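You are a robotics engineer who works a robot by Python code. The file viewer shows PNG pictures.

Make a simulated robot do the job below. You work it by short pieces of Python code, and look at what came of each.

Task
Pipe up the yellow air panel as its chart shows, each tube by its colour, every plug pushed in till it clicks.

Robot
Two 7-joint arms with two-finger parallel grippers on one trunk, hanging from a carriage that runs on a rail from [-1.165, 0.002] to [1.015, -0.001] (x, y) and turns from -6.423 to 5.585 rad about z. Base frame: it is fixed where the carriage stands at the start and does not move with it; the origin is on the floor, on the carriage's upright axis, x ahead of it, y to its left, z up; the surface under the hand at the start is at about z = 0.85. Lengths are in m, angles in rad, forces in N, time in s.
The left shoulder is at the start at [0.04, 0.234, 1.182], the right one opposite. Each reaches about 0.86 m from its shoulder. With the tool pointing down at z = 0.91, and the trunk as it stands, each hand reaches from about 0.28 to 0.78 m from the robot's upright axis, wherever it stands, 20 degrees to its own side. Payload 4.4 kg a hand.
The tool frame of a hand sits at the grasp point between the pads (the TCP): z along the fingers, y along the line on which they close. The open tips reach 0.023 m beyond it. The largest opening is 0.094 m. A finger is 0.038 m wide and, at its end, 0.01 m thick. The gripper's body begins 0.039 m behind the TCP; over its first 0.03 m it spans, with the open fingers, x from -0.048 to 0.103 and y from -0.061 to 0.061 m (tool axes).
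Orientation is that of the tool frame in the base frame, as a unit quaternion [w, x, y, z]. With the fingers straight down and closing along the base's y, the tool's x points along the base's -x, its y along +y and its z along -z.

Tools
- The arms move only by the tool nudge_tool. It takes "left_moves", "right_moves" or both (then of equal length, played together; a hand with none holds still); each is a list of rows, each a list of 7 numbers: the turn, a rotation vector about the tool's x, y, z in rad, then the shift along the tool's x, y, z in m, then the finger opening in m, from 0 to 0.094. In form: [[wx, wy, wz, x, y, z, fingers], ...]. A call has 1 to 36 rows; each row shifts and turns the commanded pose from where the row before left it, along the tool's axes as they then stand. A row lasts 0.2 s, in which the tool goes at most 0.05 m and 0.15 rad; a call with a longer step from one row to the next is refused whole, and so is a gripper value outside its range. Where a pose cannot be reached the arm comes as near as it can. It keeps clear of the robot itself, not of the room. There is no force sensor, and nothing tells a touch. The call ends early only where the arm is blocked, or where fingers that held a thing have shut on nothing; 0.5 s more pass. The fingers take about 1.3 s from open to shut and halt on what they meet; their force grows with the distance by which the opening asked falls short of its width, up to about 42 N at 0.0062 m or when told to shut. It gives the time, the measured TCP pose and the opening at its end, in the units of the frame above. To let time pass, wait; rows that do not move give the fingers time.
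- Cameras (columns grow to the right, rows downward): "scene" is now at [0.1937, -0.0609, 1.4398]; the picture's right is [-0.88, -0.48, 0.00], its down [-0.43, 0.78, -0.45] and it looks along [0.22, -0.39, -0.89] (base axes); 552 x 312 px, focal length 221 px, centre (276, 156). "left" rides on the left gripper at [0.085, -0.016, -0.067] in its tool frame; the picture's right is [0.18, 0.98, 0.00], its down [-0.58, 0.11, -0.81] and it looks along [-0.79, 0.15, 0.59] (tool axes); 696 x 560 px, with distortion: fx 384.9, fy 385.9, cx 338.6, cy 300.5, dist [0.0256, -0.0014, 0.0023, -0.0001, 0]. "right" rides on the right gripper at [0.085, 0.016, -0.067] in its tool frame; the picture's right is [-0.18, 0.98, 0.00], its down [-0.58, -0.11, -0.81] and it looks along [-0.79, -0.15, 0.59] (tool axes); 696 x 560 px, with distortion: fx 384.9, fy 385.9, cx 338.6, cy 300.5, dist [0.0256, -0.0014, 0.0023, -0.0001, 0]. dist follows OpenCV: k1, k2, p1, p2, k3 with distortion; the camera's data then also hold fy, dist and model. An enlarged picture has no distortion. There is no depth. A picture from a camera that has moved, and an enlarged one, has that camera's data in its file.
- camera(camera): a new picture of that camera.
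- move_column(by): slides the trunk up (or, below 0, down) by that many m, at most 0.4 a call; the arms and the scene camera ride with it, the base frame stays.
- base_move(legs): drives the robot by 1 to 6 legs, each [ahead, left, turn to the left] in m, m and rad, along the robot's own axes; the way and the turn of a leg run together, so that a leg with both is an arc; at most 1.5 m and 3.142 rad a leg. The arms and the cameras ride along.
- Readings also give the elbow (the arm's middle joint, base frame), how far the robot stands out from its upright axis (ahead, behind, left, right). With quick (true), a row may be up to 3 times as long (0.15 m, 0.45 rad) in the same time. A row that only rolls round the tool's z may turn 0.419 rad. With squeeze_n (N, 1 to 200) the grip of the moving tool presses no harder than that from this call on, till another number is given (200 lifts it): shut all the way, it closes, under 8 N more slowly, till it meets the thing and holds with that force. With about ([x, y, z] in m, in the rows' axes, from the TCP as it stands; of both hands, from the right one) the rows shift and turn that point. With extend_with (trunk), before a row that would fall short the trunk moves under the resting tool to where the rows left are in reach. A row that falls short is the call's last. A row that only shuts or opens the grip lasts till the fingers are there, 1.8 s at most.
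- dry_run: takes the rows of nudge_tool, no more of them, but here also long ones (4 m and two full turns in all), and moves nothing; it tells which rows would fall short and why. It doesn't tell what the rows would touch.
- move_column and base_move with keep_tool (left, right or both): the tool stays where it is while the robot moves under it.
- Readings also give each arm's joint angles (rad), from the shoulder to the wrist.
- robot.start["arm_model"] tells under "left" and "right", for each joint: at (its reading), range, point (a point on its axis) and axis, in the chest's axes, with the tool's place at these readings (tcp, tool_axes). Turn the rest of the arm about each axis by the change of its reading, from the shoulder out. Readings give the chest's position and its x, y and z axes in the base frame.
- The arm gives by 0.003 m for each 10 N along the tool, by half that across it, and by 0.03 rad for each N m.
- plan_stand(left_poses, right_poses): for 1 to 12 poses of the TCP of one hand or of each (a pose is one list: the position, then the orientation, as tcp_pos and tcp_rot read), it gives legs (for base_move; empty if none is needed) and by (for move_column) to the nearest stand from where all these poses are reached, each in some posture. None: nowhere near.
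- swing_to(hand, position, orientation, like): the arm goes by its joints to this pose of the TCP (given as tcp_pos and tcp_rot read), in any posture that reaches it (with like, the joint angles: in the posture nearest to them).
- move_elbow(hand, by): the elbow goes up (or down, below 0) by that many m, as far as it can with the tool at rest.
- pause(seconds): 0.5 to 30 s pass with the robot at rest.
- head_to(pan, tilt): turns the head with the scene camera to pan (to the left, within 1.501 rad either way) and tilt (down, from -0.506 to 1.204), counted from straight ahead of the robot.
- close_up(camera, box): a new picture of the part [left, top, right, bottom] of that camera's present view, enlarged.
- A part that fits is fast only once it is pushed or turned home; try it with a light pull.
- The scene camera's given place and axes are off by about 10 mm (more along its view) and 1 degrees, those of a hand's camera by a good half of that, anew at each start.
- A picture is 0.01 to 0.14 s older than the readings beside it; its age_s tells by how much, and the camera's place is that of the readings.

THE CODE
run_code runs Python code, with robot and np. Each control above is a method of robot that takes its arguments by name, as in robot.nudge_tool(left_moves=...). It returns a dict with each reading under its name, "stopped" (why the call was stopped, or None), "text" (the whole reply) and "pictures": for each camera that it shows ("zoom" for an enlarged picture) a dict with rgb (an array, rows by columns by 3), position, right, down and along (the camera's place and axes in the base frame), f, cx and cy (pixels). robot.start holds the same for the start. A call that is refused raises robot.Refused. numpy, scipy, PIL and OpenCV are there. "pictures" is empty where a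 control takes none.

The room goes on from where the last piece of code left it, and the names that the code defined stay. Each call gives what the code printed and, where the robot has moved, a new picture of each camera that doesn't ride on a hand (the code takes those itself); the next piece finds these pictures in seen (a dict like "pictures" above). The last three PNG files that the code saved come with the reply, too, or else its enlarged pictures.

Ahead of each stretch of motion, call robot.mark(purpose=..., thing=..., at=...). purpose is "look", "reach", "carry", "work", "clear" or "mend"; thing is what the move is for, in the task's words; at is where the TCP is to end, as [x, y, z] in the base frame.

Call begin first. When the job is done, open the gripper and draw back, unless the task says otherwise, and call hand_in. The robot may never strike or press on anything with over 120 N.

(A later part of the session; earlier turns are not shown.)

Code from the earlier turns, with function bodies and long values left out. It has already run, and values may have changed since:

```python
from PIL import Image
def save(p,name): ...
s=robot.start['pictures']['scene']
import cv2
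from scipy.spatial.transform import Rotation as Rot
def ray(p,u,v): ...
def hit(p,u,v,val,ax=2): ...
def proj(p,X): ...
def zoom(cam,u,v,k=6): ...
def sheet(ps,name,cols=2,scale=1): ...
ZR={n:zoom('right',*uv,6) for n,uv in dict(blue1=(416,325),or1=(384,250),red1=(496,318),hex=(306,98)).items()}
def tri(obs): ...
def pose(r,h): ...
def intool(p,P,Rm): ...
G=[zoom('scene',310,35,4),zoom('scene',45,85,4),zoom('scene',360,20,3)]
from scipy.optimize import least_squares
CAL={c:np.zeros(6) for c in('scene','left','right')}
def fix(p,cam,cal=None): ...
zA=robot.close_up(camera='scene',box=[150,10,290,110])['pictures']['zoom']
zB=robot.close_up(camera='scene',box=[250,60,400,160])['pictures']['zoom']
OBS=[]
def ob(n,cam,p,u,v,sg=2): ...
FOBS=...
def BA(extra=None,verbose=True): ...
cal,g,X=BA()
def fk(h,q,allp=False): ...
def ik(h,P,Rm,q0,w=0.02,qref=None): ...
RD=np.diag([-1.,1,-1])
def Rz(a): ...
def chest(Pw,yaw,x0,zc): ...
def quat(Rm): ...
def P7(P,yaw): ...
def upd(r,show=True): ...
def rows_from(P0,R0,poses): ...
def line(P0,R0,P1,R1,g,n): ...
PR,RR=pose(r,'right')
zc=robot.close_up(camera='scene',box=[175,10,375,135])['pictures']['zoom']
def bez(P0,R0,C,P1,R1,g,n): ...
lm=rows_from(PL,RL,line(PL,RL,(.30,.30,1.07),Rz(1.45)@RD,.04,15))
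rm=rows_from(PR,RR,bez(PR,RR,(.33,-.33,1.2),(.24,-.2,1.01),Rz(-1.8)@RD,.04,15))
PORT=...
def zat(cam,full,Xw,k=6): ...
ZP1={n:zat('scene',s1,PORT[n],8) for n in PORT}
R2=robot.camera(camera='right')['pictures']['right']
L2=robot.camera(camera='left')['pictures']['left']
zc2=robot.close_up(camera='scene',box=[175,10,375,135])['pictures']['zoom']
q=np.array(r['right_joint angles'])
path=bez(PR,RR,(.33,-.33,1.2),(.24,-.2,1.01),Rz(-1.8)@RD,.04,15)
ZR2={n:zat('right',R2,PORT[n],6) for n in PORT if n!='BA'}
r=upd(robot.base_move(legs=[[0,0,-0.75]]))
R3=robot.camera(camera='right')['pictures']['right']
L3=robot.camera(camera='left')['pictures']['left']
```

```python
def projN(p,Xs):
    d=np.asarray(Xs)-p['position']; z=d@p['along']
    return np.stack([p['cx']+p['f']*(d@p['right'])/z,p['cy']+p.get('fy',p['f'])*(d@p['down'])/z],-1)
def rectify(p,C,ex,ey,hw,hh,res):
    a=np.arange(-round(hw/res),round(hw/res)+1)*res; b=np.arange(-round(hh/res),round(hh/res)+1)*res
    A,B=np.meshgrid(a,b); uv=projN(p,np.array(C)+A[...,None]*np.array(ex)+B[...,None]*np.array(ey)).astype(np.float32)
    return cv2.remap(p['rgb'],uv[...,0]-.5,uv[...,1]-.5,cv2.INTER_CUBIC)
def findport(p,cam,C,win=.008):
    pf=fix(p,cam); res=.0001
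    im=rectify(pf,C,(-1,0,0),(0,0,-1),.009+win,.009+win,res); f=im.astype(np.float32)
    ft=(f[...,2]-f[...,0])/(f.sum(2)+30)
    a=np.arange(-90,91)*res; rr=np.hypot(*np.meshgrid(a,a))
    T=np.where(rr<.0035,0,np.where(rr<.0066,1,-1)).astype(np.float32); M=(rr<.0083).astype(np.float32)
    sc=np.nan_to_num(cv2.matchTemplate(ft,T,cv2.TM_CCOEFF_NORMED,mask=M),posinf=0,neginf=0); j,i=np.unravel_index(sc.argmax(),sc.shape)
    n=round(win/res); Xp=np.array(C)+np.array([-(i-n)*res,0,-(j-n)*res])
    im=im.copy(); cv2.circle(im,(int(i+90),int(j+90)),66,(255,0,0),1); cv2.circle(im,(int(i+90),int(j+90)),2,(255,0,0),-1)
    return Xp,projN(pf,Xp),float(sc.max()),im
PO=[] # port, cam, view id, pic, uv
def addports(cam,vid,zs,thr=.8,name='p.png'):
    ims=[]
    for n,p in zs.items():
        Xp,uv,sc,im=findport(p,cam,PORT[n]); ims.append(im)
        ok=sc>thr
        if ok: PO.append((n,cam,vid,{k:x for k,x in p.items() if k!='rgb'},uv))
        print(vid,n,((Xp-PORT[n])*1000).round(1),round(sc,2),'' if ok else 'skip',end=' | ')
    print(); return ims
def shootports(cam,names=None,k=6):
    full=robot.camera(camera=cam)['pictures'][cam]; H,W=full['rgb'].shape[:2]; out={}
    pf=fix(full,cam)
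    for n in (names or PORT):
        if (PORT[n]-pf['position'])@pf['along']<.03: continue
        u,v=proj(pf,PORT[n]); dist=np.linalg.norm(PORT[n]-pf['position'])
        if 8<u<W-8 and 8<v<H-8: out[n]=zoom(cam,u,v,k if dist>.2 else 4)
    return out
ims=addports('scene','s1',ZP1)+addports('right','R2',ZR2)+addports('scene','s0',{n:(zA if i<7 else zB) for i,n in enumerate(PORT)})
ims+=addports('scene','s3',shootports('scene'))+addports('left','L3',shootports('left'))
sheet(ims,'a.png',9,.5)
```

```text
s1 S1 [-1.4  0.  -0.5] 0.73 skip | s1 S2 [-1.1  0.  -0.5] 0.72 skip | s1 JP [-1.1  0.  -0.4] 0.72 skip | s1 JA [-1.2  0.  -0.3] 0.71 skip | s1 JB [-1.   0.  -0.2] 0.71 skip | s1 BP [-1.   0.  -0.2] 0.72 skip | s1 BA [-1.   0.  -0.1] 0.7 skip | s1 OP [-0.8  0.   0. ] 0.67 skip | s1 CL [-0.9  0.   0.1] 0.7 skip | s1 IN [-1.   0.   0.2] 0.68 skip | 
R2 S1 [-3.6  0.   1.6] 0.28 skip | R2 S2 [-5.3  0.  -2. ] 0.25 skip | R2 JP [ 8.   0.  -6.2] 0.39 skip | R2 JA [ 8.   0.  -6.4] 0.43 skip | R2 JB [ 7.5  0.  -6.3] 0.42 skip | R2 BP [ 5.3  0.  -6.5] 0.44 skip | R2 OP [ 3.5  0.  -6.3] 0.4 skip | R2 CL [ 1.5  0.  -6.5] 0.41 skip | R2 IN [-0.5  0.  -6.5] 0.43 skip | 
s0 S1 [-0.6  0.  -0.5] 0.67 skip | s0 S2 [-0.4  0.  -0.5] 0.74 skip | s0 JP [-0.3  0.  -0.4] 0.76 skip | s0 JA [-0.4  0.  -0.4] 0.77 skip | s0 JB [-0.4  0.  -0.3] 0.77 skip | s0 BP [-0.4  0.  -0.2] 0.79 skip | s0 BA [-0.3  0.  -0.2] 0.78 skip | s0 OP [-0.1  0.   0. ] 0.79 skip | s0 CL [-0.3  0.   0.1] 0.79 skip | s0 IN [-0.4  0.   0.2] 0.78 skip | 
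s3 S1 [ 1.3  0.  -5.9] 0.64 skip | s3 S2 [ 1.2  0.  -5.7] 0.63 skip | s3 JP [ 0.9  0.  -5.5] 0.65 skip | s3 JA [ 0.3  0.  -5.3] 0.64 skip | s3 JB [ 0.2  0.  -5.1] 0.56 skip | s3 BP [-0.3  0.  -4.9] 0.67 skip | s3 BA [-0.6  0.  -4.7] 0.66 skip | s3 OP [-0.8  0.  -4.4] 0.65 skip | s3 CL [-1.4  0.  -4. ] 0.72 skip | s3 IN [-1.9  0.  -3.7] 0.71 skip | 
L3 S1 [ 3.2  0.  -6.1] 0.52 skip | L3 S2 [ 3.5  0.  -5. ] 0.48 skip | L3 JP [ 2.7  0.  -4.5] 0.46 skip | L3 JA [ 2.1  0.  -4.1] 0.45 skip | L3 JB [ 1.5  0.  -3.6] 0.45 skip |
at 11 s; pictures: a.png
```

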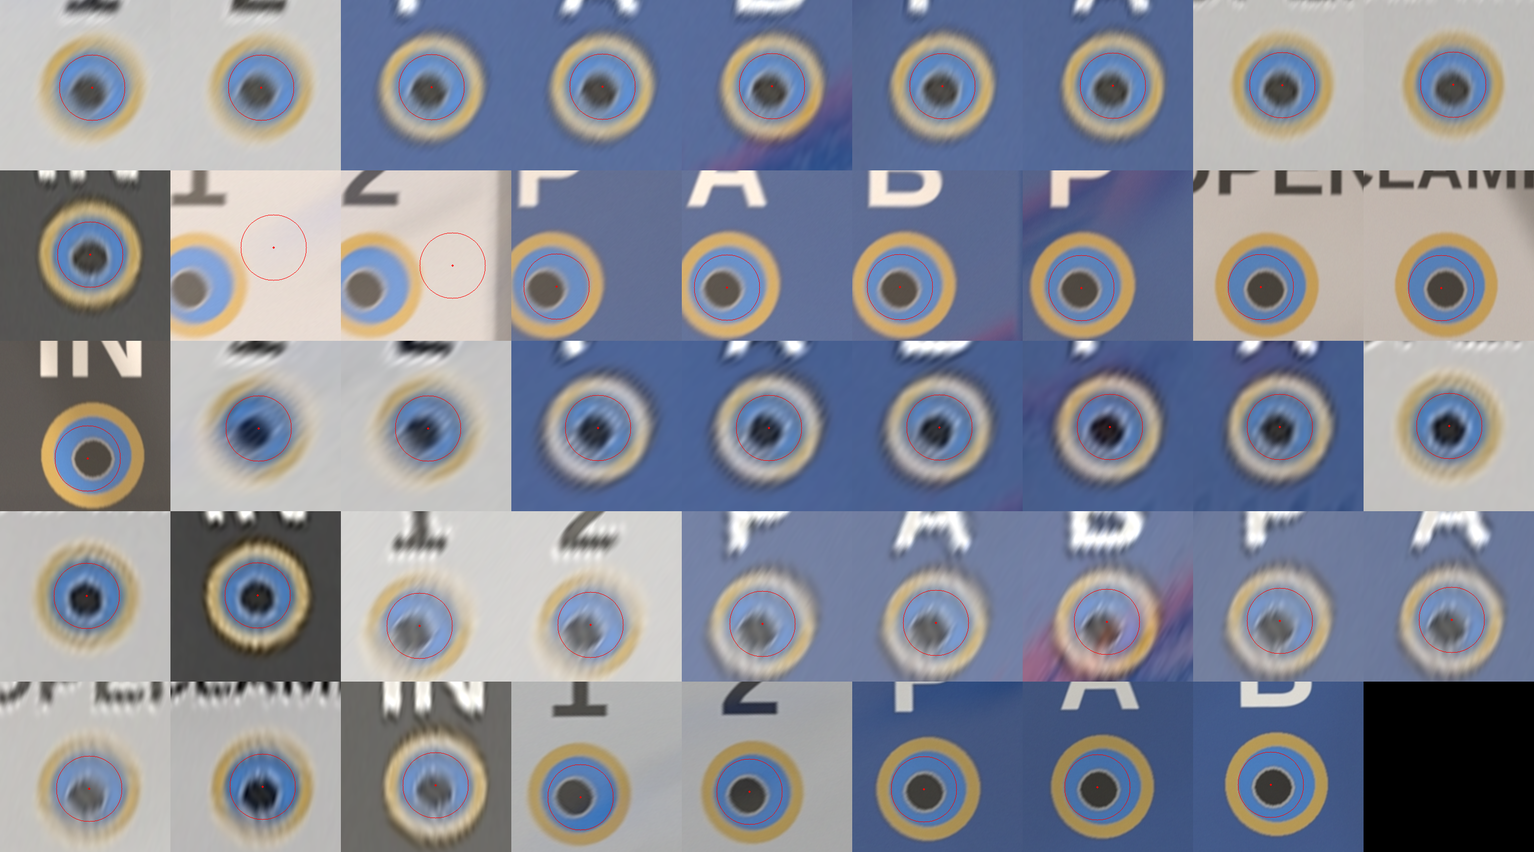

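```python
def findport(p,cam,C,win=.018):
    pf=fix(p,cam); res=.0001; h=110
    im=rectify(pf,C,(-1,0,0),(0,0,-1),h*res+win,h*res+win,res); f=im.astype(np.float32)
    ft=(f[...,2]-f[...,0])/(f.sum(2)+30)
    a=np.arange(-h,h+1)*res; rr=np.hypot(*np.meshgrid(a,a))
    T=cv2.GaussianBlur(np.where(rr<.004,0,np.where(rr<.0076,1,-1)).astype(np.float32),(0,0),2); M=(rr<.0097).astype(np.float32)
    sc=np.nan_to_num(cv2.matchTemplate(ft+np.random.randn(*ft.shape).astype(np.float32)*.003,T,cv2.TM_CCOEFF_NORMED,mask=M),posinf=0,neginf=0); j,i=np.unravel_index(sc.argmax(),sc.shape)
    n=round(win/res); Xp=np.array(C)+np.array([-(i-n)*res,0,-(j-n)*res])
    im=im.copy(); cv2.circle(im,(int(i+h),int(j+h)),76,(255,0,0),2); cv2.circle(im,(int(i+h),int(j+h)),3,(255,0,0),-1)
    return Xp,projN(pf,Xp),float(sc.max()),im
PO.clear()
ims=addports('scene','s1',ZP1)+addports('right','R2',ZR2)+addports('scene','s0',{n:(zA if i<7 else zB) for i,n in enumerate(PORT)})
ims+=addports('scene','s3',shootports('scene'))+addports('left','L3',shootports('left'))
ZL3={n:zat('left',L3,X[n]) for n in('or1b','blue1b','gr1b','bk1b')}
ZL3['f1']=zoom('left',290,210,5); ZL3['f2']=zoom('left',430,228,5)
sheet(list(ZL3.values()),'a.png',2)
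FR3=[zoom('right',265,235,5),zoom('right',410,205,5)]; sheet(FR3,'b.png')
r3=r
```

```text
s1 S1 [-1.3  0.  -0.7] 0.87  | s1 S2 [-1.   0.  -0.6] 0.88  | s1 JP [-1.   0.  -0.5] 0.88  | s1 JA [-1.1  0.  -0.4] 0.88  | s1 JB [-1.   0.  -0.3] 0.88  | s1 BP [-1.   0.  -0.3] 0.9  | s1 BA [-1.   0.  -0.2] 0.9  | s1 OP [-0.8  0.  -0.1] 0.92  | s1 CL [-0.9  0.   0. ] 0.92  | s1 IN [-1.   0.   0.2] 0.93  | 
R2 S1 [12.2  0.  -6. ] 0.92  | R2 S2 [11.2  0.  -6. ] 0.92  | R2 JP [ 9.3  0.  -6. ] 0.93  | R2 JA [ 8.  0. -6.] 0.93  | R2 JB [ 6.8  0.  -6. ] 0.94  | R2 BP [ 5.1  0.  -6.1] 0.95  | R2 OP [ 2.3  0.  -6. ] 0.94  | R2 CL [ 0.5  0.  -6. ] 0.95  | R2 IN [-1.5  0.  -6. ] 0.96  | 
s0 S1 [-0.5  0.  -0.7] 0.7 skip | s0 S2 [-0.2  0.  -0.7] 0.76 skip | s0 JP [-0.1  0.  -0.7] 0.76 skip | s0 JA [-0.3  0.  -0.5] 0.78 skip | s0 JB [-0.2  0.  -0.5] 0.8  | s0 BP [-0.3  0.  -0.4] 0.82  | s0 BA [-0.3  0.  -0.3] 0.84  | s0 OP [-0.1  0.  -0.2] 0.88  | s0 CL [-0.3  0.   0. ] 0.89  | s0 IN [-0.4  0.   0.1] 0.91  | 
s3 S1 [ 1.5  0.  -6.1] 0.79 skip | s3 S2 [ 1.4  0.  -5.9] 0.79 skip | s3 JP [ 1.   0.  -5.7] 0.78 skip | s3 JA [ 0.5  0.  -5.5] 0.78 skip | s3 JB [ 0.3  0.  -5.3] 0.71 skip | s3 BP [-0.1  0.  -5.1] 0.79 skip | s3 BA [-0.5  0.  -4.9] 0.8  | s3 OP [-0.7  0.  -4.6] 0.84  | s3 CL [-1.3  0.  -4.3] 0.83  | s3 IN [-1.9  0.  -3.9] 0.86  | 
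L3 S1 [ 3.5  0.  -5.6] 0.94  | L3 S2 [ 3.   0.  -5.2] 0.95  | L3 JP [ 2.   0.  -4.5] 0.96  | L3 JA [ 1.1  0.  -4. ] 0.96  | L3 JB [ 0.4  0.  -3.5] 0.96  |
at 11 s; pictures: a.png, b.png
```

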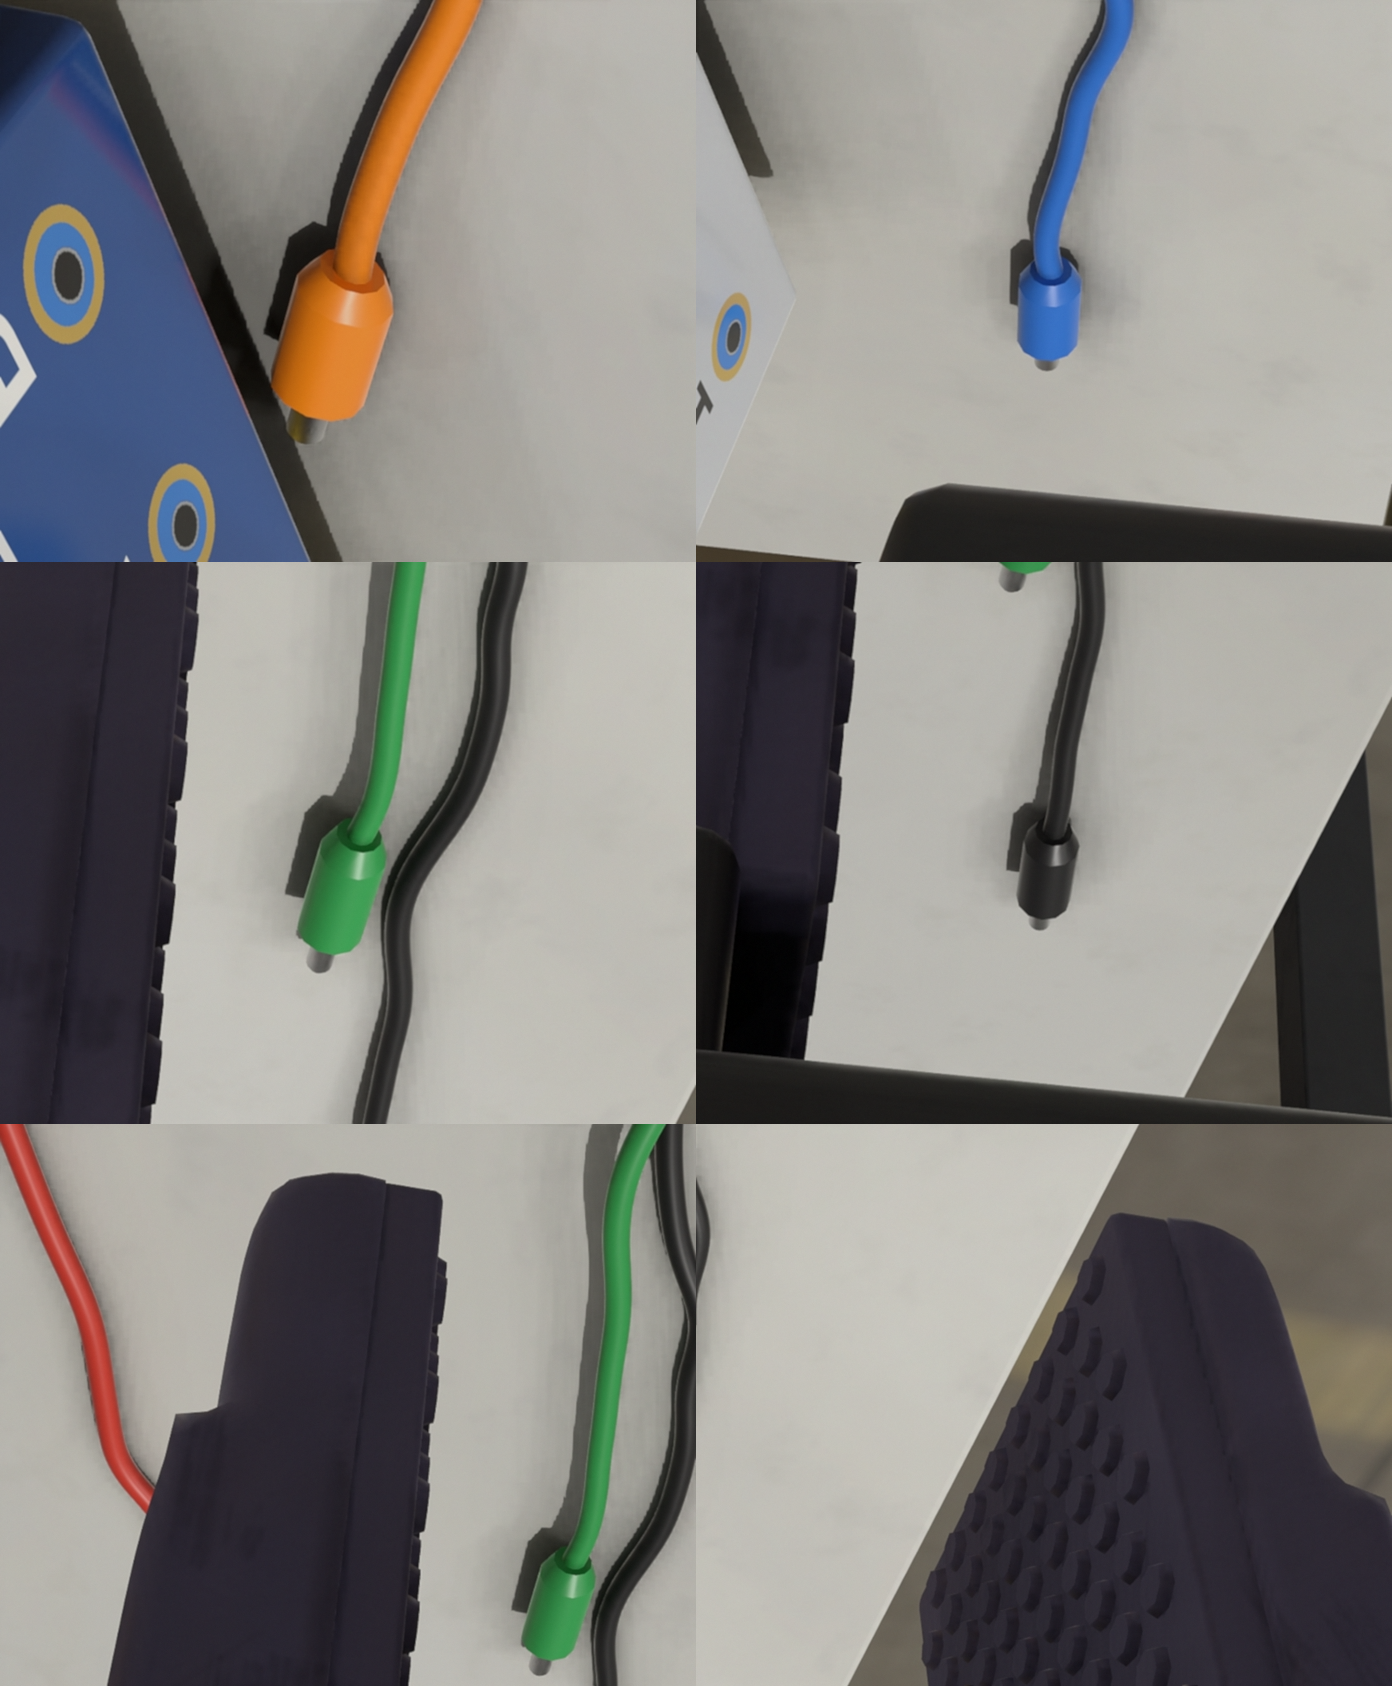

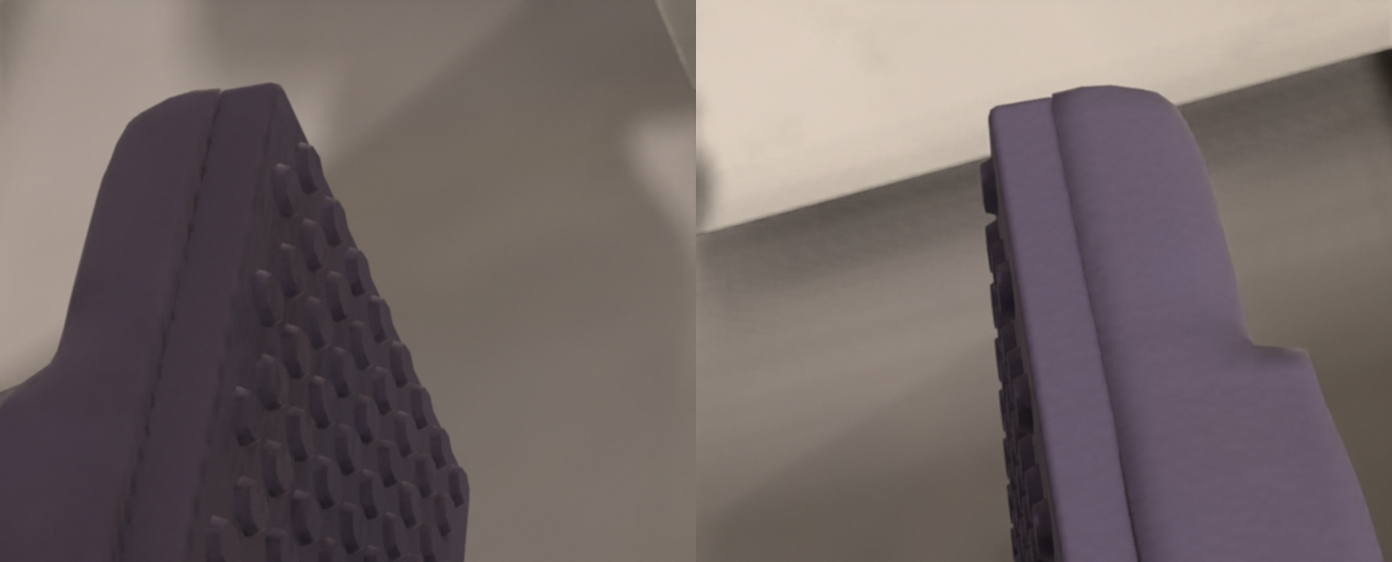

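```python
ob('or1b','left',ZL3['or1b'],355,272); ob('blue1b','left',ZL3['blue1b'],1049-696,272); ob('gr1b','left',ZL3['gr1b'],363,836-562); ob('bk1b','left',ZL3['bk1b'],1054-696,833-562)
PL3,RL3=pose(r3,'left'); PR3,RR3=pose(r3,'right')
FOBS+=[('left',intool(ZL3['f1'],PL3,RL3),443,1191-1124,(1,-.02,1)),('left',intool(ZL3['f2'],PL3,RL3),1112-696,1213-1124,(1,.02,1)),('left',intool(ZL3['f2'],PL3,RL3),919-696,1603-1124,(-1,.02,1)),
('right',intool(FR3[0],PR3,RR3),280,82,(1,-.02,1)),('right',intool(FR3[0],PR3,RR3),471,490,(-1,-.02,1)),('right',intool(FR3[1],PR3,RR3),988-696,107,(1,.02,1))]
def vkey(c,p): return (c,)+tuple(np.round(p['position'],4))+tuple(np.round(p['along'],4))
def Mof(p):
    M=np.stack([p['right'],p['down'],p['along']],1); U,_,Vt=np.linalg.svd(M); return U@Vt
GP=np.array([.8485,.018,.023,0,0.]) # table z, finger half width, tip z, pad offset, panel yaw
VN={}
def BA2(verbose=True):
    global GP
    cams=list(CAL); names=sorted({o[0] for o in OBS}); pn=list(PORT)
    A=[(c,vkey(c,p),len(pn)+names.index(n),p,(u,v),sg*1.3) for n,c,p,u,v,sg in OBS]+[(c,vkey(c,p),pn.index(n),p,uv,max(.7,p['f']*.00008/np.linalg.norm(PORT[n]-p['position']))) for n,c,vid,p,uv in PO]
    views=sorted({a[1] for a in A}); nv=len(views)
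    ci=np.array([cams.index(a[0]) for a in A]+[cams.index(f[0]) for f in FOBS]); vi=np.array([views.index(a[1]) for a in A]+[nv]*len(FOBS)); pi=np.array([a[2] for a in A])
    ps=[a[3] for a in A]+[f[1] for f in FOBS]
    Ms=np.array([Mof(p) for p in ps]); Os=np.array([p['position'] for p in ps]); F=np.array([p['f'] for p in ps]); C=np.array([[p['cx'],p['cy']] for p in ps])
    UV=np.array([a[4] for a in A]+[f[2:4] for f in FOBS],float); SG=np.array([a[5] for a in A]+[f[1]['f']*.002 for f in FOBS]); FS=np.array([f[4] for f in FOBS],float)
    ont=[i for i,n in enumerate(names) if n[-2:] in('1b','2b')]
    def un(x): return x[:18].reshape(3,6),x[18:23],x[23:35],x[35:35+3*len(names)].reshape(-1,3),x[35+3*len(names):].reshape(-1,6)
    def ports(g,pp): return np.stack([pp[:10],pp[10]+g[4]*(pp[:10]-.5),np.full(10,pp[11])],1)
    def res(x):
        cal,g,pp,Xs,vn=un(x); Pts=np.vstack([np.vstack([ports(g,pp),Xs])[pi],np.stack([FS[:,0]*g[1],FS[:,1]+np.sign(FS[:,1])*g[3],FS[:,2]*g[2]],1)])
        d=np.einsum('nij,ni->nj',Ms,Pts-Os); v=np.vstack([vn,np.zeros(6)])[vi]; c=cal[ci]
        d=Rot.from_rotvec(-v[:,3:]).apply(d-v[:,:3]); d=Rot.from_rotvec(-c[:,3:]).apply(d-c[:,:3])
        e=(C+F[:,None]*d[:,:2]/d[:,2:]-UV)/SG[:,None]
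        k=np.array([1,.6,.6])[:,None]
        return np.concatenate([e.ravel(),(cal/(k*np.array([.008,.008,.012,.015,.015,.015]))).ravel(),(vn/np.array([.0005]*3+[.0018]*3)).ravel(),
          [(g[0]-.85)/.005,(g[1]-.018)/.001,(g[2]-.023)/.0004,g[3]/.0005,g[4]/.03],(Xs[ont,2]-g[0]-.0078)/.0005])
    X0=[X[n] if n in X else tri([(fix(o[2],o[1]),o[3],o[4]) for o in OBS if o[0]==n])[0] for n in names]
    x0=np.concatenate([CAL[c] for c in cams]+[GP,[PORT[n][0] for n in pn],PORT['BP'][1:]]+X0+[VN.get(v,np.zeros(6)) for v in views])
    o=least_squares(res,x0,loss='soft_l1',f_scale=2,x_scale=.001); cal,g,pp,Xs,vn=un(o.x)
    sd=np.sqrt(np.diag(np.linalg.inv(o.jac.T@o.jac))); scal,sg,sp,_,_=un(sd)
    CAL.update(dict(zip(cams,cal))); GP=g; PORT.update(dict(zip(pn,ports(g,pp)))); X.update(dict(zip(names,Xs))); VN.update(dict(zip(views,vn)))
    print('cost',round(o.cost,1),len(o.fun)-len(x0),'g',g,'+-',sg[0].round(4),'ports',pp,'+-',sp[[5,10,11]])
    if verbose:
        for i,c in enumerate(cams): print(c,cal[i],'+-',scal[i])
        for v,n in zip(views,vn): print(v[0],np.array(v[1:4]),(n*1000).round(1))
BA2(); print({n:X[n] for n in X})
```

```text
cost 72.7 114 g [ 0.8502  0.0186  0.023   0.0006 -0.0008] +- 0.0019 ports [ 0.7998  0.7497  0.6798  0.6297  0.5798  0.5049  0.455   0.3701  0.2901  0.1854 -0.4244  0.9106] +- [0.0012 0.0011 0.0017]
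scene [ 0.0048  0.0069 -0.0024 -0.0081  0.0007  0.0093] +- [0.0023 0.0024 0.0017 0.0032 0.0033 0.0023]
left [-0.0089  0.002  -0.0064 -0.0125 -0.0065 -0.0045] +- [0.0005 0.0005 0.0009 0.0028 0.0033 0.0023]
right [ 0.0007 -0.001   0.0011 -0.0047  0.0036  0.012 ] +- [0.0004 0.0005 0.0009 0.0026 0.0027 0.0021]
left [ 0.3151 -0.197   1.2031] [-0.3  0.1  0.2 -0.8 -1.7 -1.1]
left [ 0.4694 -0.0623  1.2713] [ 0.4 -0.  -0.1  0.3  0.9  0.9]
right [ 0.2111 -0.4101  1.2472] [ 0.2 -0.1 -0.1 -0.   1.4  0.4]
right [ 0.2636 -0.2375  1.2674] [-0.   0.2  0.3 -0.8 -2.5 -1.2]
scene [ 0.1013 -0.176   1.6891] [ 0.  -0.   0.1  0.4  0.4  0.3]
scene [ 0.1937 -0.0609  1.4398] [-0.   0.  -0.1 -0.2 -0.4  0. ]
scene [ 0.1937 -0.0609  1.6902] [ 0.   0.  -0.  -0.3 -0.1 -0.2]
{'asTR': array([ 0.7247, -0.4267,  0.9652]), 'bk1b': array([ 0.8073, -0.1135,  0.858 ]), 'blue1b': array([ 0.8357, -0.3748,  0.8579]), 'bvTL': array([ 0.5334, -0.4264,  0.9645]), 'bvTR': array([ 0.4279, -0.4273,  0.9613]), 'chBk1': array([ 0.4606, -0.5259,  1.1011]), 'chBk2': array([ 0.2584, -0.5269,  1.1   ]), 'chGr2': array([ 0.4987, -0.5254,  1.0496]), 'cube': array([ 0.4621, -0.4379,  0.9963]), 'cylTL': array([ 0.4023, -0.4266,  0.9642]), 'gr1b': array([ 0.6674, -0.1419,  0.8582]), 'hex': array([ 0.3317, -0.4509,  0.9998]), 'jvTR': array([ 0.5555, -0.4276,  0.964 ]), 'or1b': array([ 0.615 , -0.4123,  0.858 ]), 'red1b': array([ 0.8303, -0.2353,  0.858 ])}
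at 11 s; pictures: none, as the robot has not moved
```

```python
a=[zoom('scene',205,225,4),zoom('scene',288,120,4),zoom('scene',120,285,4),robot.close_up(camera='scene',box=[140,240,330,312])['pictures']['zoom']]
sheet(a,'a.png',2,1.4)
Image.fromarray(G[0]['rgb'][0:100,170:330]).resize((960,600),Image.LANCZOS).save('b.png')
Image.fromarray(s['rgb'][115:245,170:270]).resize((800,1040),Image.LANCZOS).save('c.png')
```

```text
at 11 s; pictures: a.png, b.png, c.png
```

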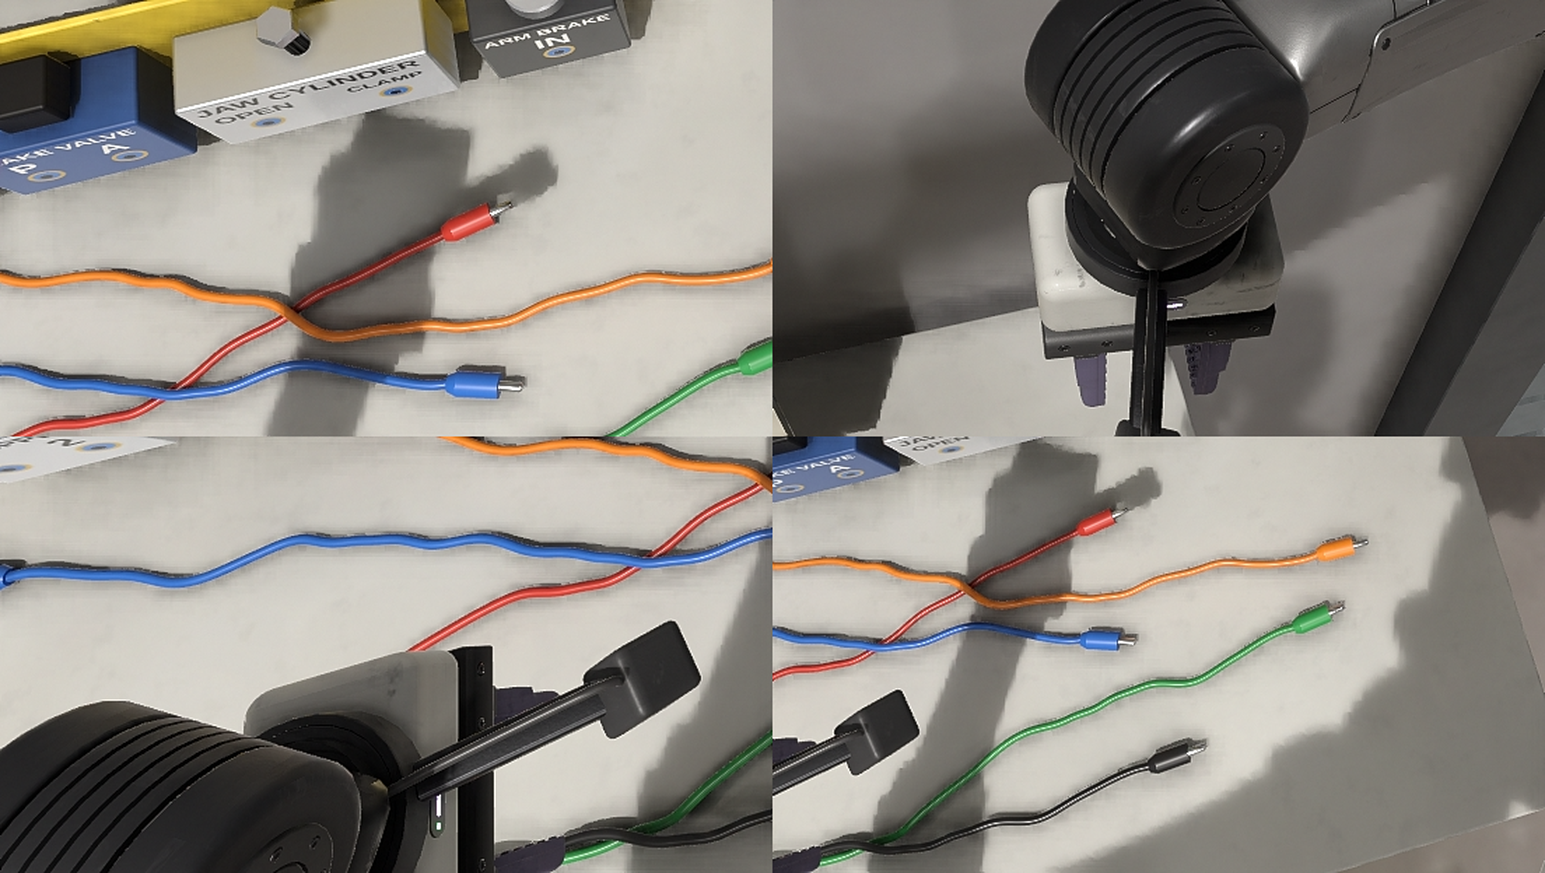

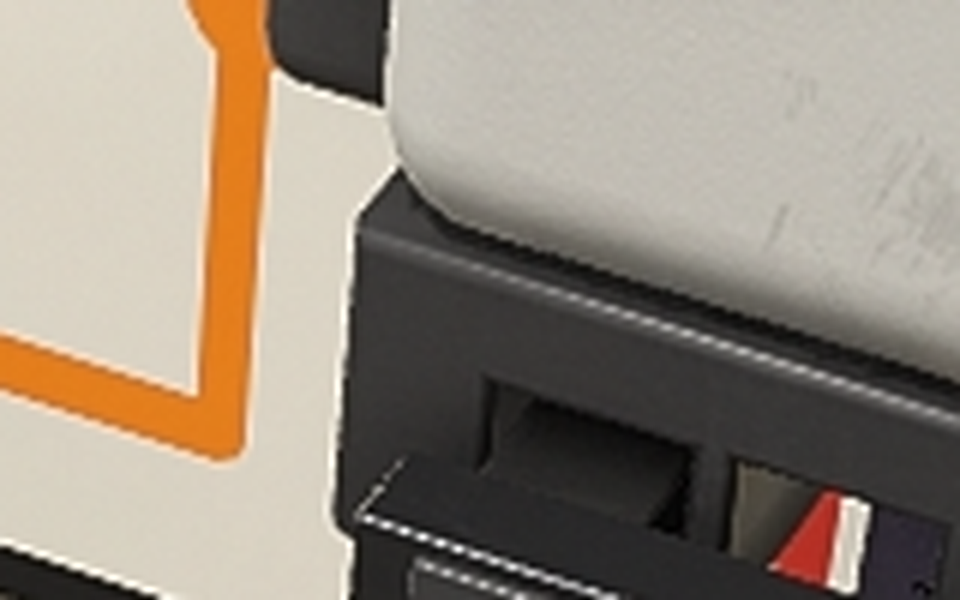

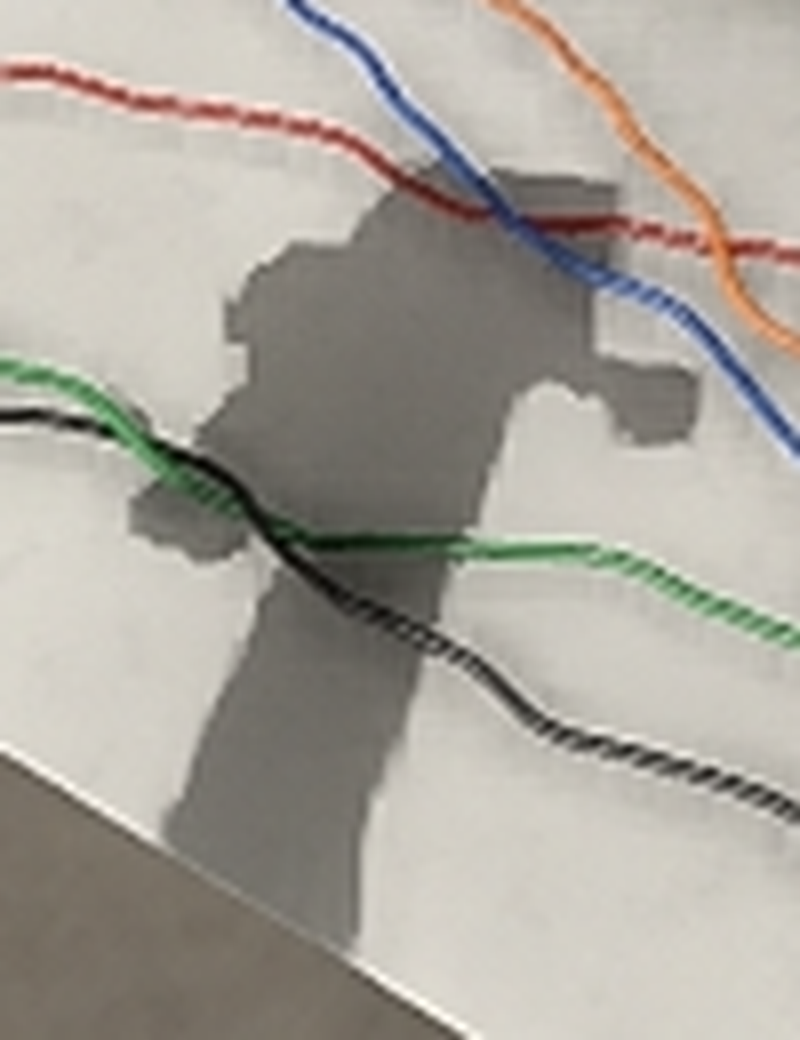

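```python
PR0,RR0=pose(robot.start,'right'); sR=intool(fix(G[0],'scene'),PR0,RR0)
print('box corner',[hit(sR,170+266/6,75/6,-.048,0)],hit(sR,170+266/6,75/6,-.047,0))
for n,uv,y in [('tipL',(330,358),.056),('tipR',(447,398),.056),('railTL',(345,56),.046),('railBL',(339,130),.046),('railBR',(523,190),.046)]: print(n,hit(sR,uv[0]/1.5,uv[1]/1.5,y,1))
c,e=tri([(fix(zB,'scene'),707/2,351/2),(fix(ZP1['IN'],'scene'),327,52),(fix(R2,'right'),123,114)]); print('cap',c,e)
print(hit(fix(zB,'scene'),658/2,349/2,c[2]),hit(fix(zB,'scene'),757/2,353/2,c[2]))
zt=X['cube'][2]
for n,p,uv in [('bv FR',zA,(765,403)),('bv FL',zA,(698,380)),('bv BR',zA,(800,357)),('jv FR',zA,(487,290)),('jv FL',zA,(426,270))]: print(n,hit(fix(p,'scene'),uv[0]/2,uv[1]/2,zt))
for n,p,uv in [('asTL',zA,(152,220)),('cylTL',zB,(218,209)),('cylTR',zB,(517,333)),('abTR',zB,(778,444)),('cylBR',zB,(488,443))]: print(n,hit(fix(p,'scene'),uv[0]/2,uv[1]/2,PORT['BP'][1]-.0005,1))
print('cube R2',tri([(fix(zA,'scene'),487/2,290/2),(fix(ZR2['JP'],'right'),(968-835)/.6,293/.6),(fix(ZR['blue1'],'right'),103,292)]))
hd=-0.746; Rb=Rz(hd)
PL,RL=pose(r,'left'); PR,RR=pose(r,'right')
lp=line(PL,RL,Rb@[.33,.29,1.04],Rb@Rz(1.45)@RD,.04,8); rp=line(PR,RR,Rb@[.245,-.19,1.00],Rb@Rz(-1.8)@RD,.04,8)
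for h,path in(('left',lp),('right',rp)):
    q=np.array(r[h+'_joint angles'])
    for Pn,Rn,g in path[1::2]:
        q,e=ik(h,Rb.T@(Pn-r['chest position']),Rb.T@Rn,q); pts=fk(h,q,True)[2]@Rb.T+r['chest position']; print(h,Pn,pts[3],q.round(2),round(e,3))
print(robot.dry_run(left_moves=rows_from(PL,RL,lp),right_moves=rows_from(PR,RR,rp))['text'])
```

```text
box corner [array([-0.048 ,  0.015 , -0.0452])] [-0.047   0.0173 -0.0466]
tipL [-0.0195  0.056   0.0242]
tipR [0.019  0.056  0.0232]
railTL [-0.027  0.046 -0.057]
railBL [-0.027  0.046 -0.038]
railBR [ 0.0256  0.046  -0.038 ]
cap [ 0.1845 -0.4514  0.9714] [0.0008, 0.0022, 0.0014]
[ 0.2023 -0.4419  0.9714] [ 0.1655 -0.4593  0.9714]
bv FR [ 0.462  -0.4382  0.9963]
bv FL [ 0.4952 -0.4361  0.9963]
bv BR [ 0.4626 -0.4696  0.9963]
jv FR [ 0.6114 -0.4386  0.9963]
jv FL [ 0.6443 -0.4361  0.9963]
asTL [ 0.8198 -0.4249  0.9672]
cylTL [ 0.4013 -0.4249  0.967 ]
cylTR [ 0.2576 -0.4249  0.9674]
abTR [ 0.1429 -0.4249  0.9661]
cylBR [ 0.2567 -0.4249  0.883 ]
cube R2 (array([ 0.6139, -0.4372,  0.9914]), [0.0042, 0.007, 0.003])
left [ 0.4108 -0.1384  1.1113] [0.5227 0.1688 1.2607] [ 0.9   0.79 -1.26  2.14  1.08 -1.65  2.2 ] 0.0
left [ 0.4203 -0.0959  1.0876] [0.5163 0.2165 1.2617] [ 0.81  0.9  -1.25  2.19  1.03 -1.58  2.32] 0.0
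left [ 0.4297 -0.0535  1.0638] [0.5072 0.2613 1.2693] [ 0.72  1.01 -1.25  2.21  0.98 -1.49  2.43] 0.0
left [ 0.4392 -0.011   1.04  ] [0.4967 0.3007 1.2825] [ 0.63  1.12 -1.25  2.21  0.94 -1.38  2.54] 0.0
right [ 0.0175 -0.4036  1.1495] [-0.2923 -0.4992  1.2734] [ 0.36  1.13 -0.69  2.51  1.09 -1.73  2.29] 0.011
right [ 0.0287 -0.371   1.0997] [-0.2788 -0.4753  1.2239] [ 0.26  1.   -0.78  2.49  0.88 -1.75  2.52] 0.0
right [ 0.0398 -0.3384  1.0498] [-0.2686 -0.442   1.1797] [ 0.16  0.87 -0.84  2.42  0.69 -1.74  2.72] 0.0
right [ 0.051  -0.3058  1.    ] [-0.2608 -0.4025  1.1432] [ 0.08  0.75 -0.89  2.32  0.52 -1.71  2.89] 0.0
right hand would fall short: row 1 (row 1: joint 4 at its end (1 is at the shoulder); short by 0.01 m and 0.035 rad; another posture of the arm reaches the last pose; with extend_with the robot looks for a place from which the rows are in reach)
at 11 s; pictures: scene
```

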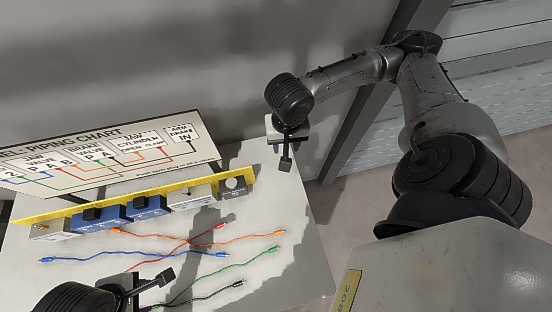

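```python
lp=line(PL,RL,Rb@[.33,.285,1.03],Rb@Rz(1.40)@RD,.04,9); rp=bez(PR,RR,PR+[0,0,-.13],Rb@[.25,-.19,1.00],Rb@Rz(-1.75)@RD,.04,9)
d=robot.dry_run(left_moves=rows_from(PL,RL,lp),right_moves=rows_from(PR,RR,rp)); print(d['text'])
if d['text'].startswith('every'):
    robot.mark(purpose='reach',thing='blue tube plugs',at=[float(a) for a in rp[-1][0]])
    r=upd(robot.nudge_tool(left_moves=rows_from(PL,RL,lp),right_moves=rows_from(PR,RR,rp)))
    ims=addports('left','L4',shootports('left'))
    if r['stopped'] is None:
        robot.mark(purpose='reach',thing='blue tube plugs',at=[.33,-.25,1.0])
        r=upd(robot.base_move(legs=[[0,0,-np.pi/2-hd],[0,.52,0]])); print(r['robot x, y, heading'],r['stands out'],r['chest position'])
        robot.mark(purpose='look',thing='air panel and tubes',at=[.33,-.25,1.0])
        r=upd(robot.head_to(pan=0,tilt=1.2),False)
        R5=robot.camera(camera='right')['pictures']['right']; L5=robot.camera(camera='left')['pictures']['left']; sheet([R5,L5],'a.png')
```

```text
every row is in reach
t 13.1 stopped None
left [ 0.4369 -0.0133  1.0277] yaw/tilt [ 0.6555  0.0013 -0.0038] w 0.0399 [0.613, 1.094, -1.253, 2.182, 0.909, -1.36, 2.487] elbow [0.4951, 0.2953, 1.2771]
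right [ 0.0556 -0.3106  1.0018] yaw/tilt [-2.4962 -0.0019 -0.0006] w 0.0404 [0.091, 0.752, -0.887, 2.309, 0.529, -1.714, 2.843] elbow [-0.2572, -0.407, 1.1436]

t 18.5 stopped None
left [ 0.8059 -0.3274  1.0278] yaw/tilt [-0.1621  0.0057 -0.0045] w 0.0399 [0.613, 1.093, -1.255, 2.182, 0.908, -1.36, 2.485] elbow [1.0737, -0.1563, 1.2738]
right [ 0.3311 -0.2529  1.0019] yaw/tilt [2.9755 0.     0.    ] w 0.0404 [0.091, 0.754, -0.887, 2.309, 0.531, -1.712, 2.84] elbow [0.0465, -0.0927, 1.1473]
[0.5192, 0.0012, -1.558] [0.382, 0.094, 0.627, 0.553] [0.5177, -0.0014, 1.4327]
at 20 s; pictures: scene, a.png
```

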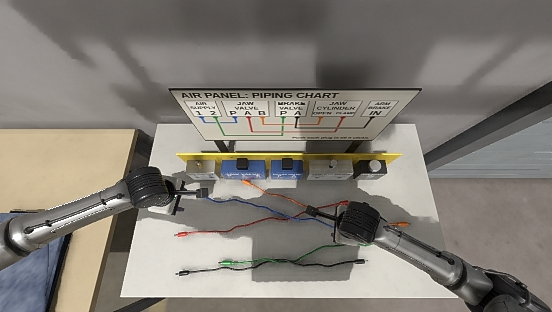

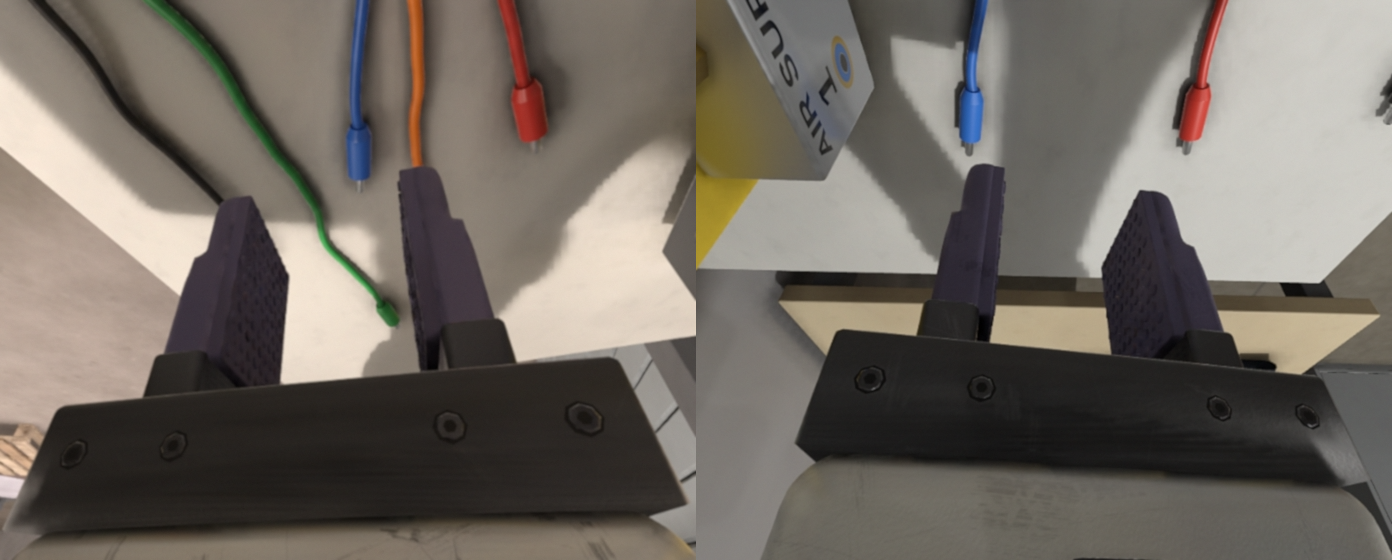

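```python
r5=r; s5=seen['scene']
ims=addports('scene','s5',shootports('scene'),thr=.7)+addports('left','L5',shootports('left'))
Z5={'blue1':zoom('left',275,118,5),'red1':zoom('left',498,116,5),'blue2':zoom('right',359,156,5),'red2':zoom('right',530,114,5)}
sheet(list(Z5.values()),'a.png')
Zs5={n:zat('scene',s5,X[n],8) for n in('or1b','red1b','gr1b','bk1b')}
Zs5['cap']=zoom('scene',374,167,8); Zs5['cube']=zoom('scene',266,167,8)
sheet(list(Zs5.values()),'b.png')
```

```text
s5 S1 [0.1 0.  0.9] 0.76  | s5 S2 [0.2 0.  0.9] 0.78  | s5 JP [0.3 0.  0.8] 0.76  | s5 JA [0.5 0.  0.9] 0.73  | s5 JB [0.4 0.  0.7] 0.74  | s5 BP [0.6 0.  0.7] 0.75  | s5 BA [0.5 0.  0.7] 0.74  | s5 OP [0.7 0.  0.8] 0.79  | s5 CL [0.7 0.  0.7] 0.79  | s5 IN [0.7 0.  0.7] 0.79  | 
L5 S1 [-2.9  0.   2.1] 0.94  |
at 20 s; pictures: a.png, b.png
```

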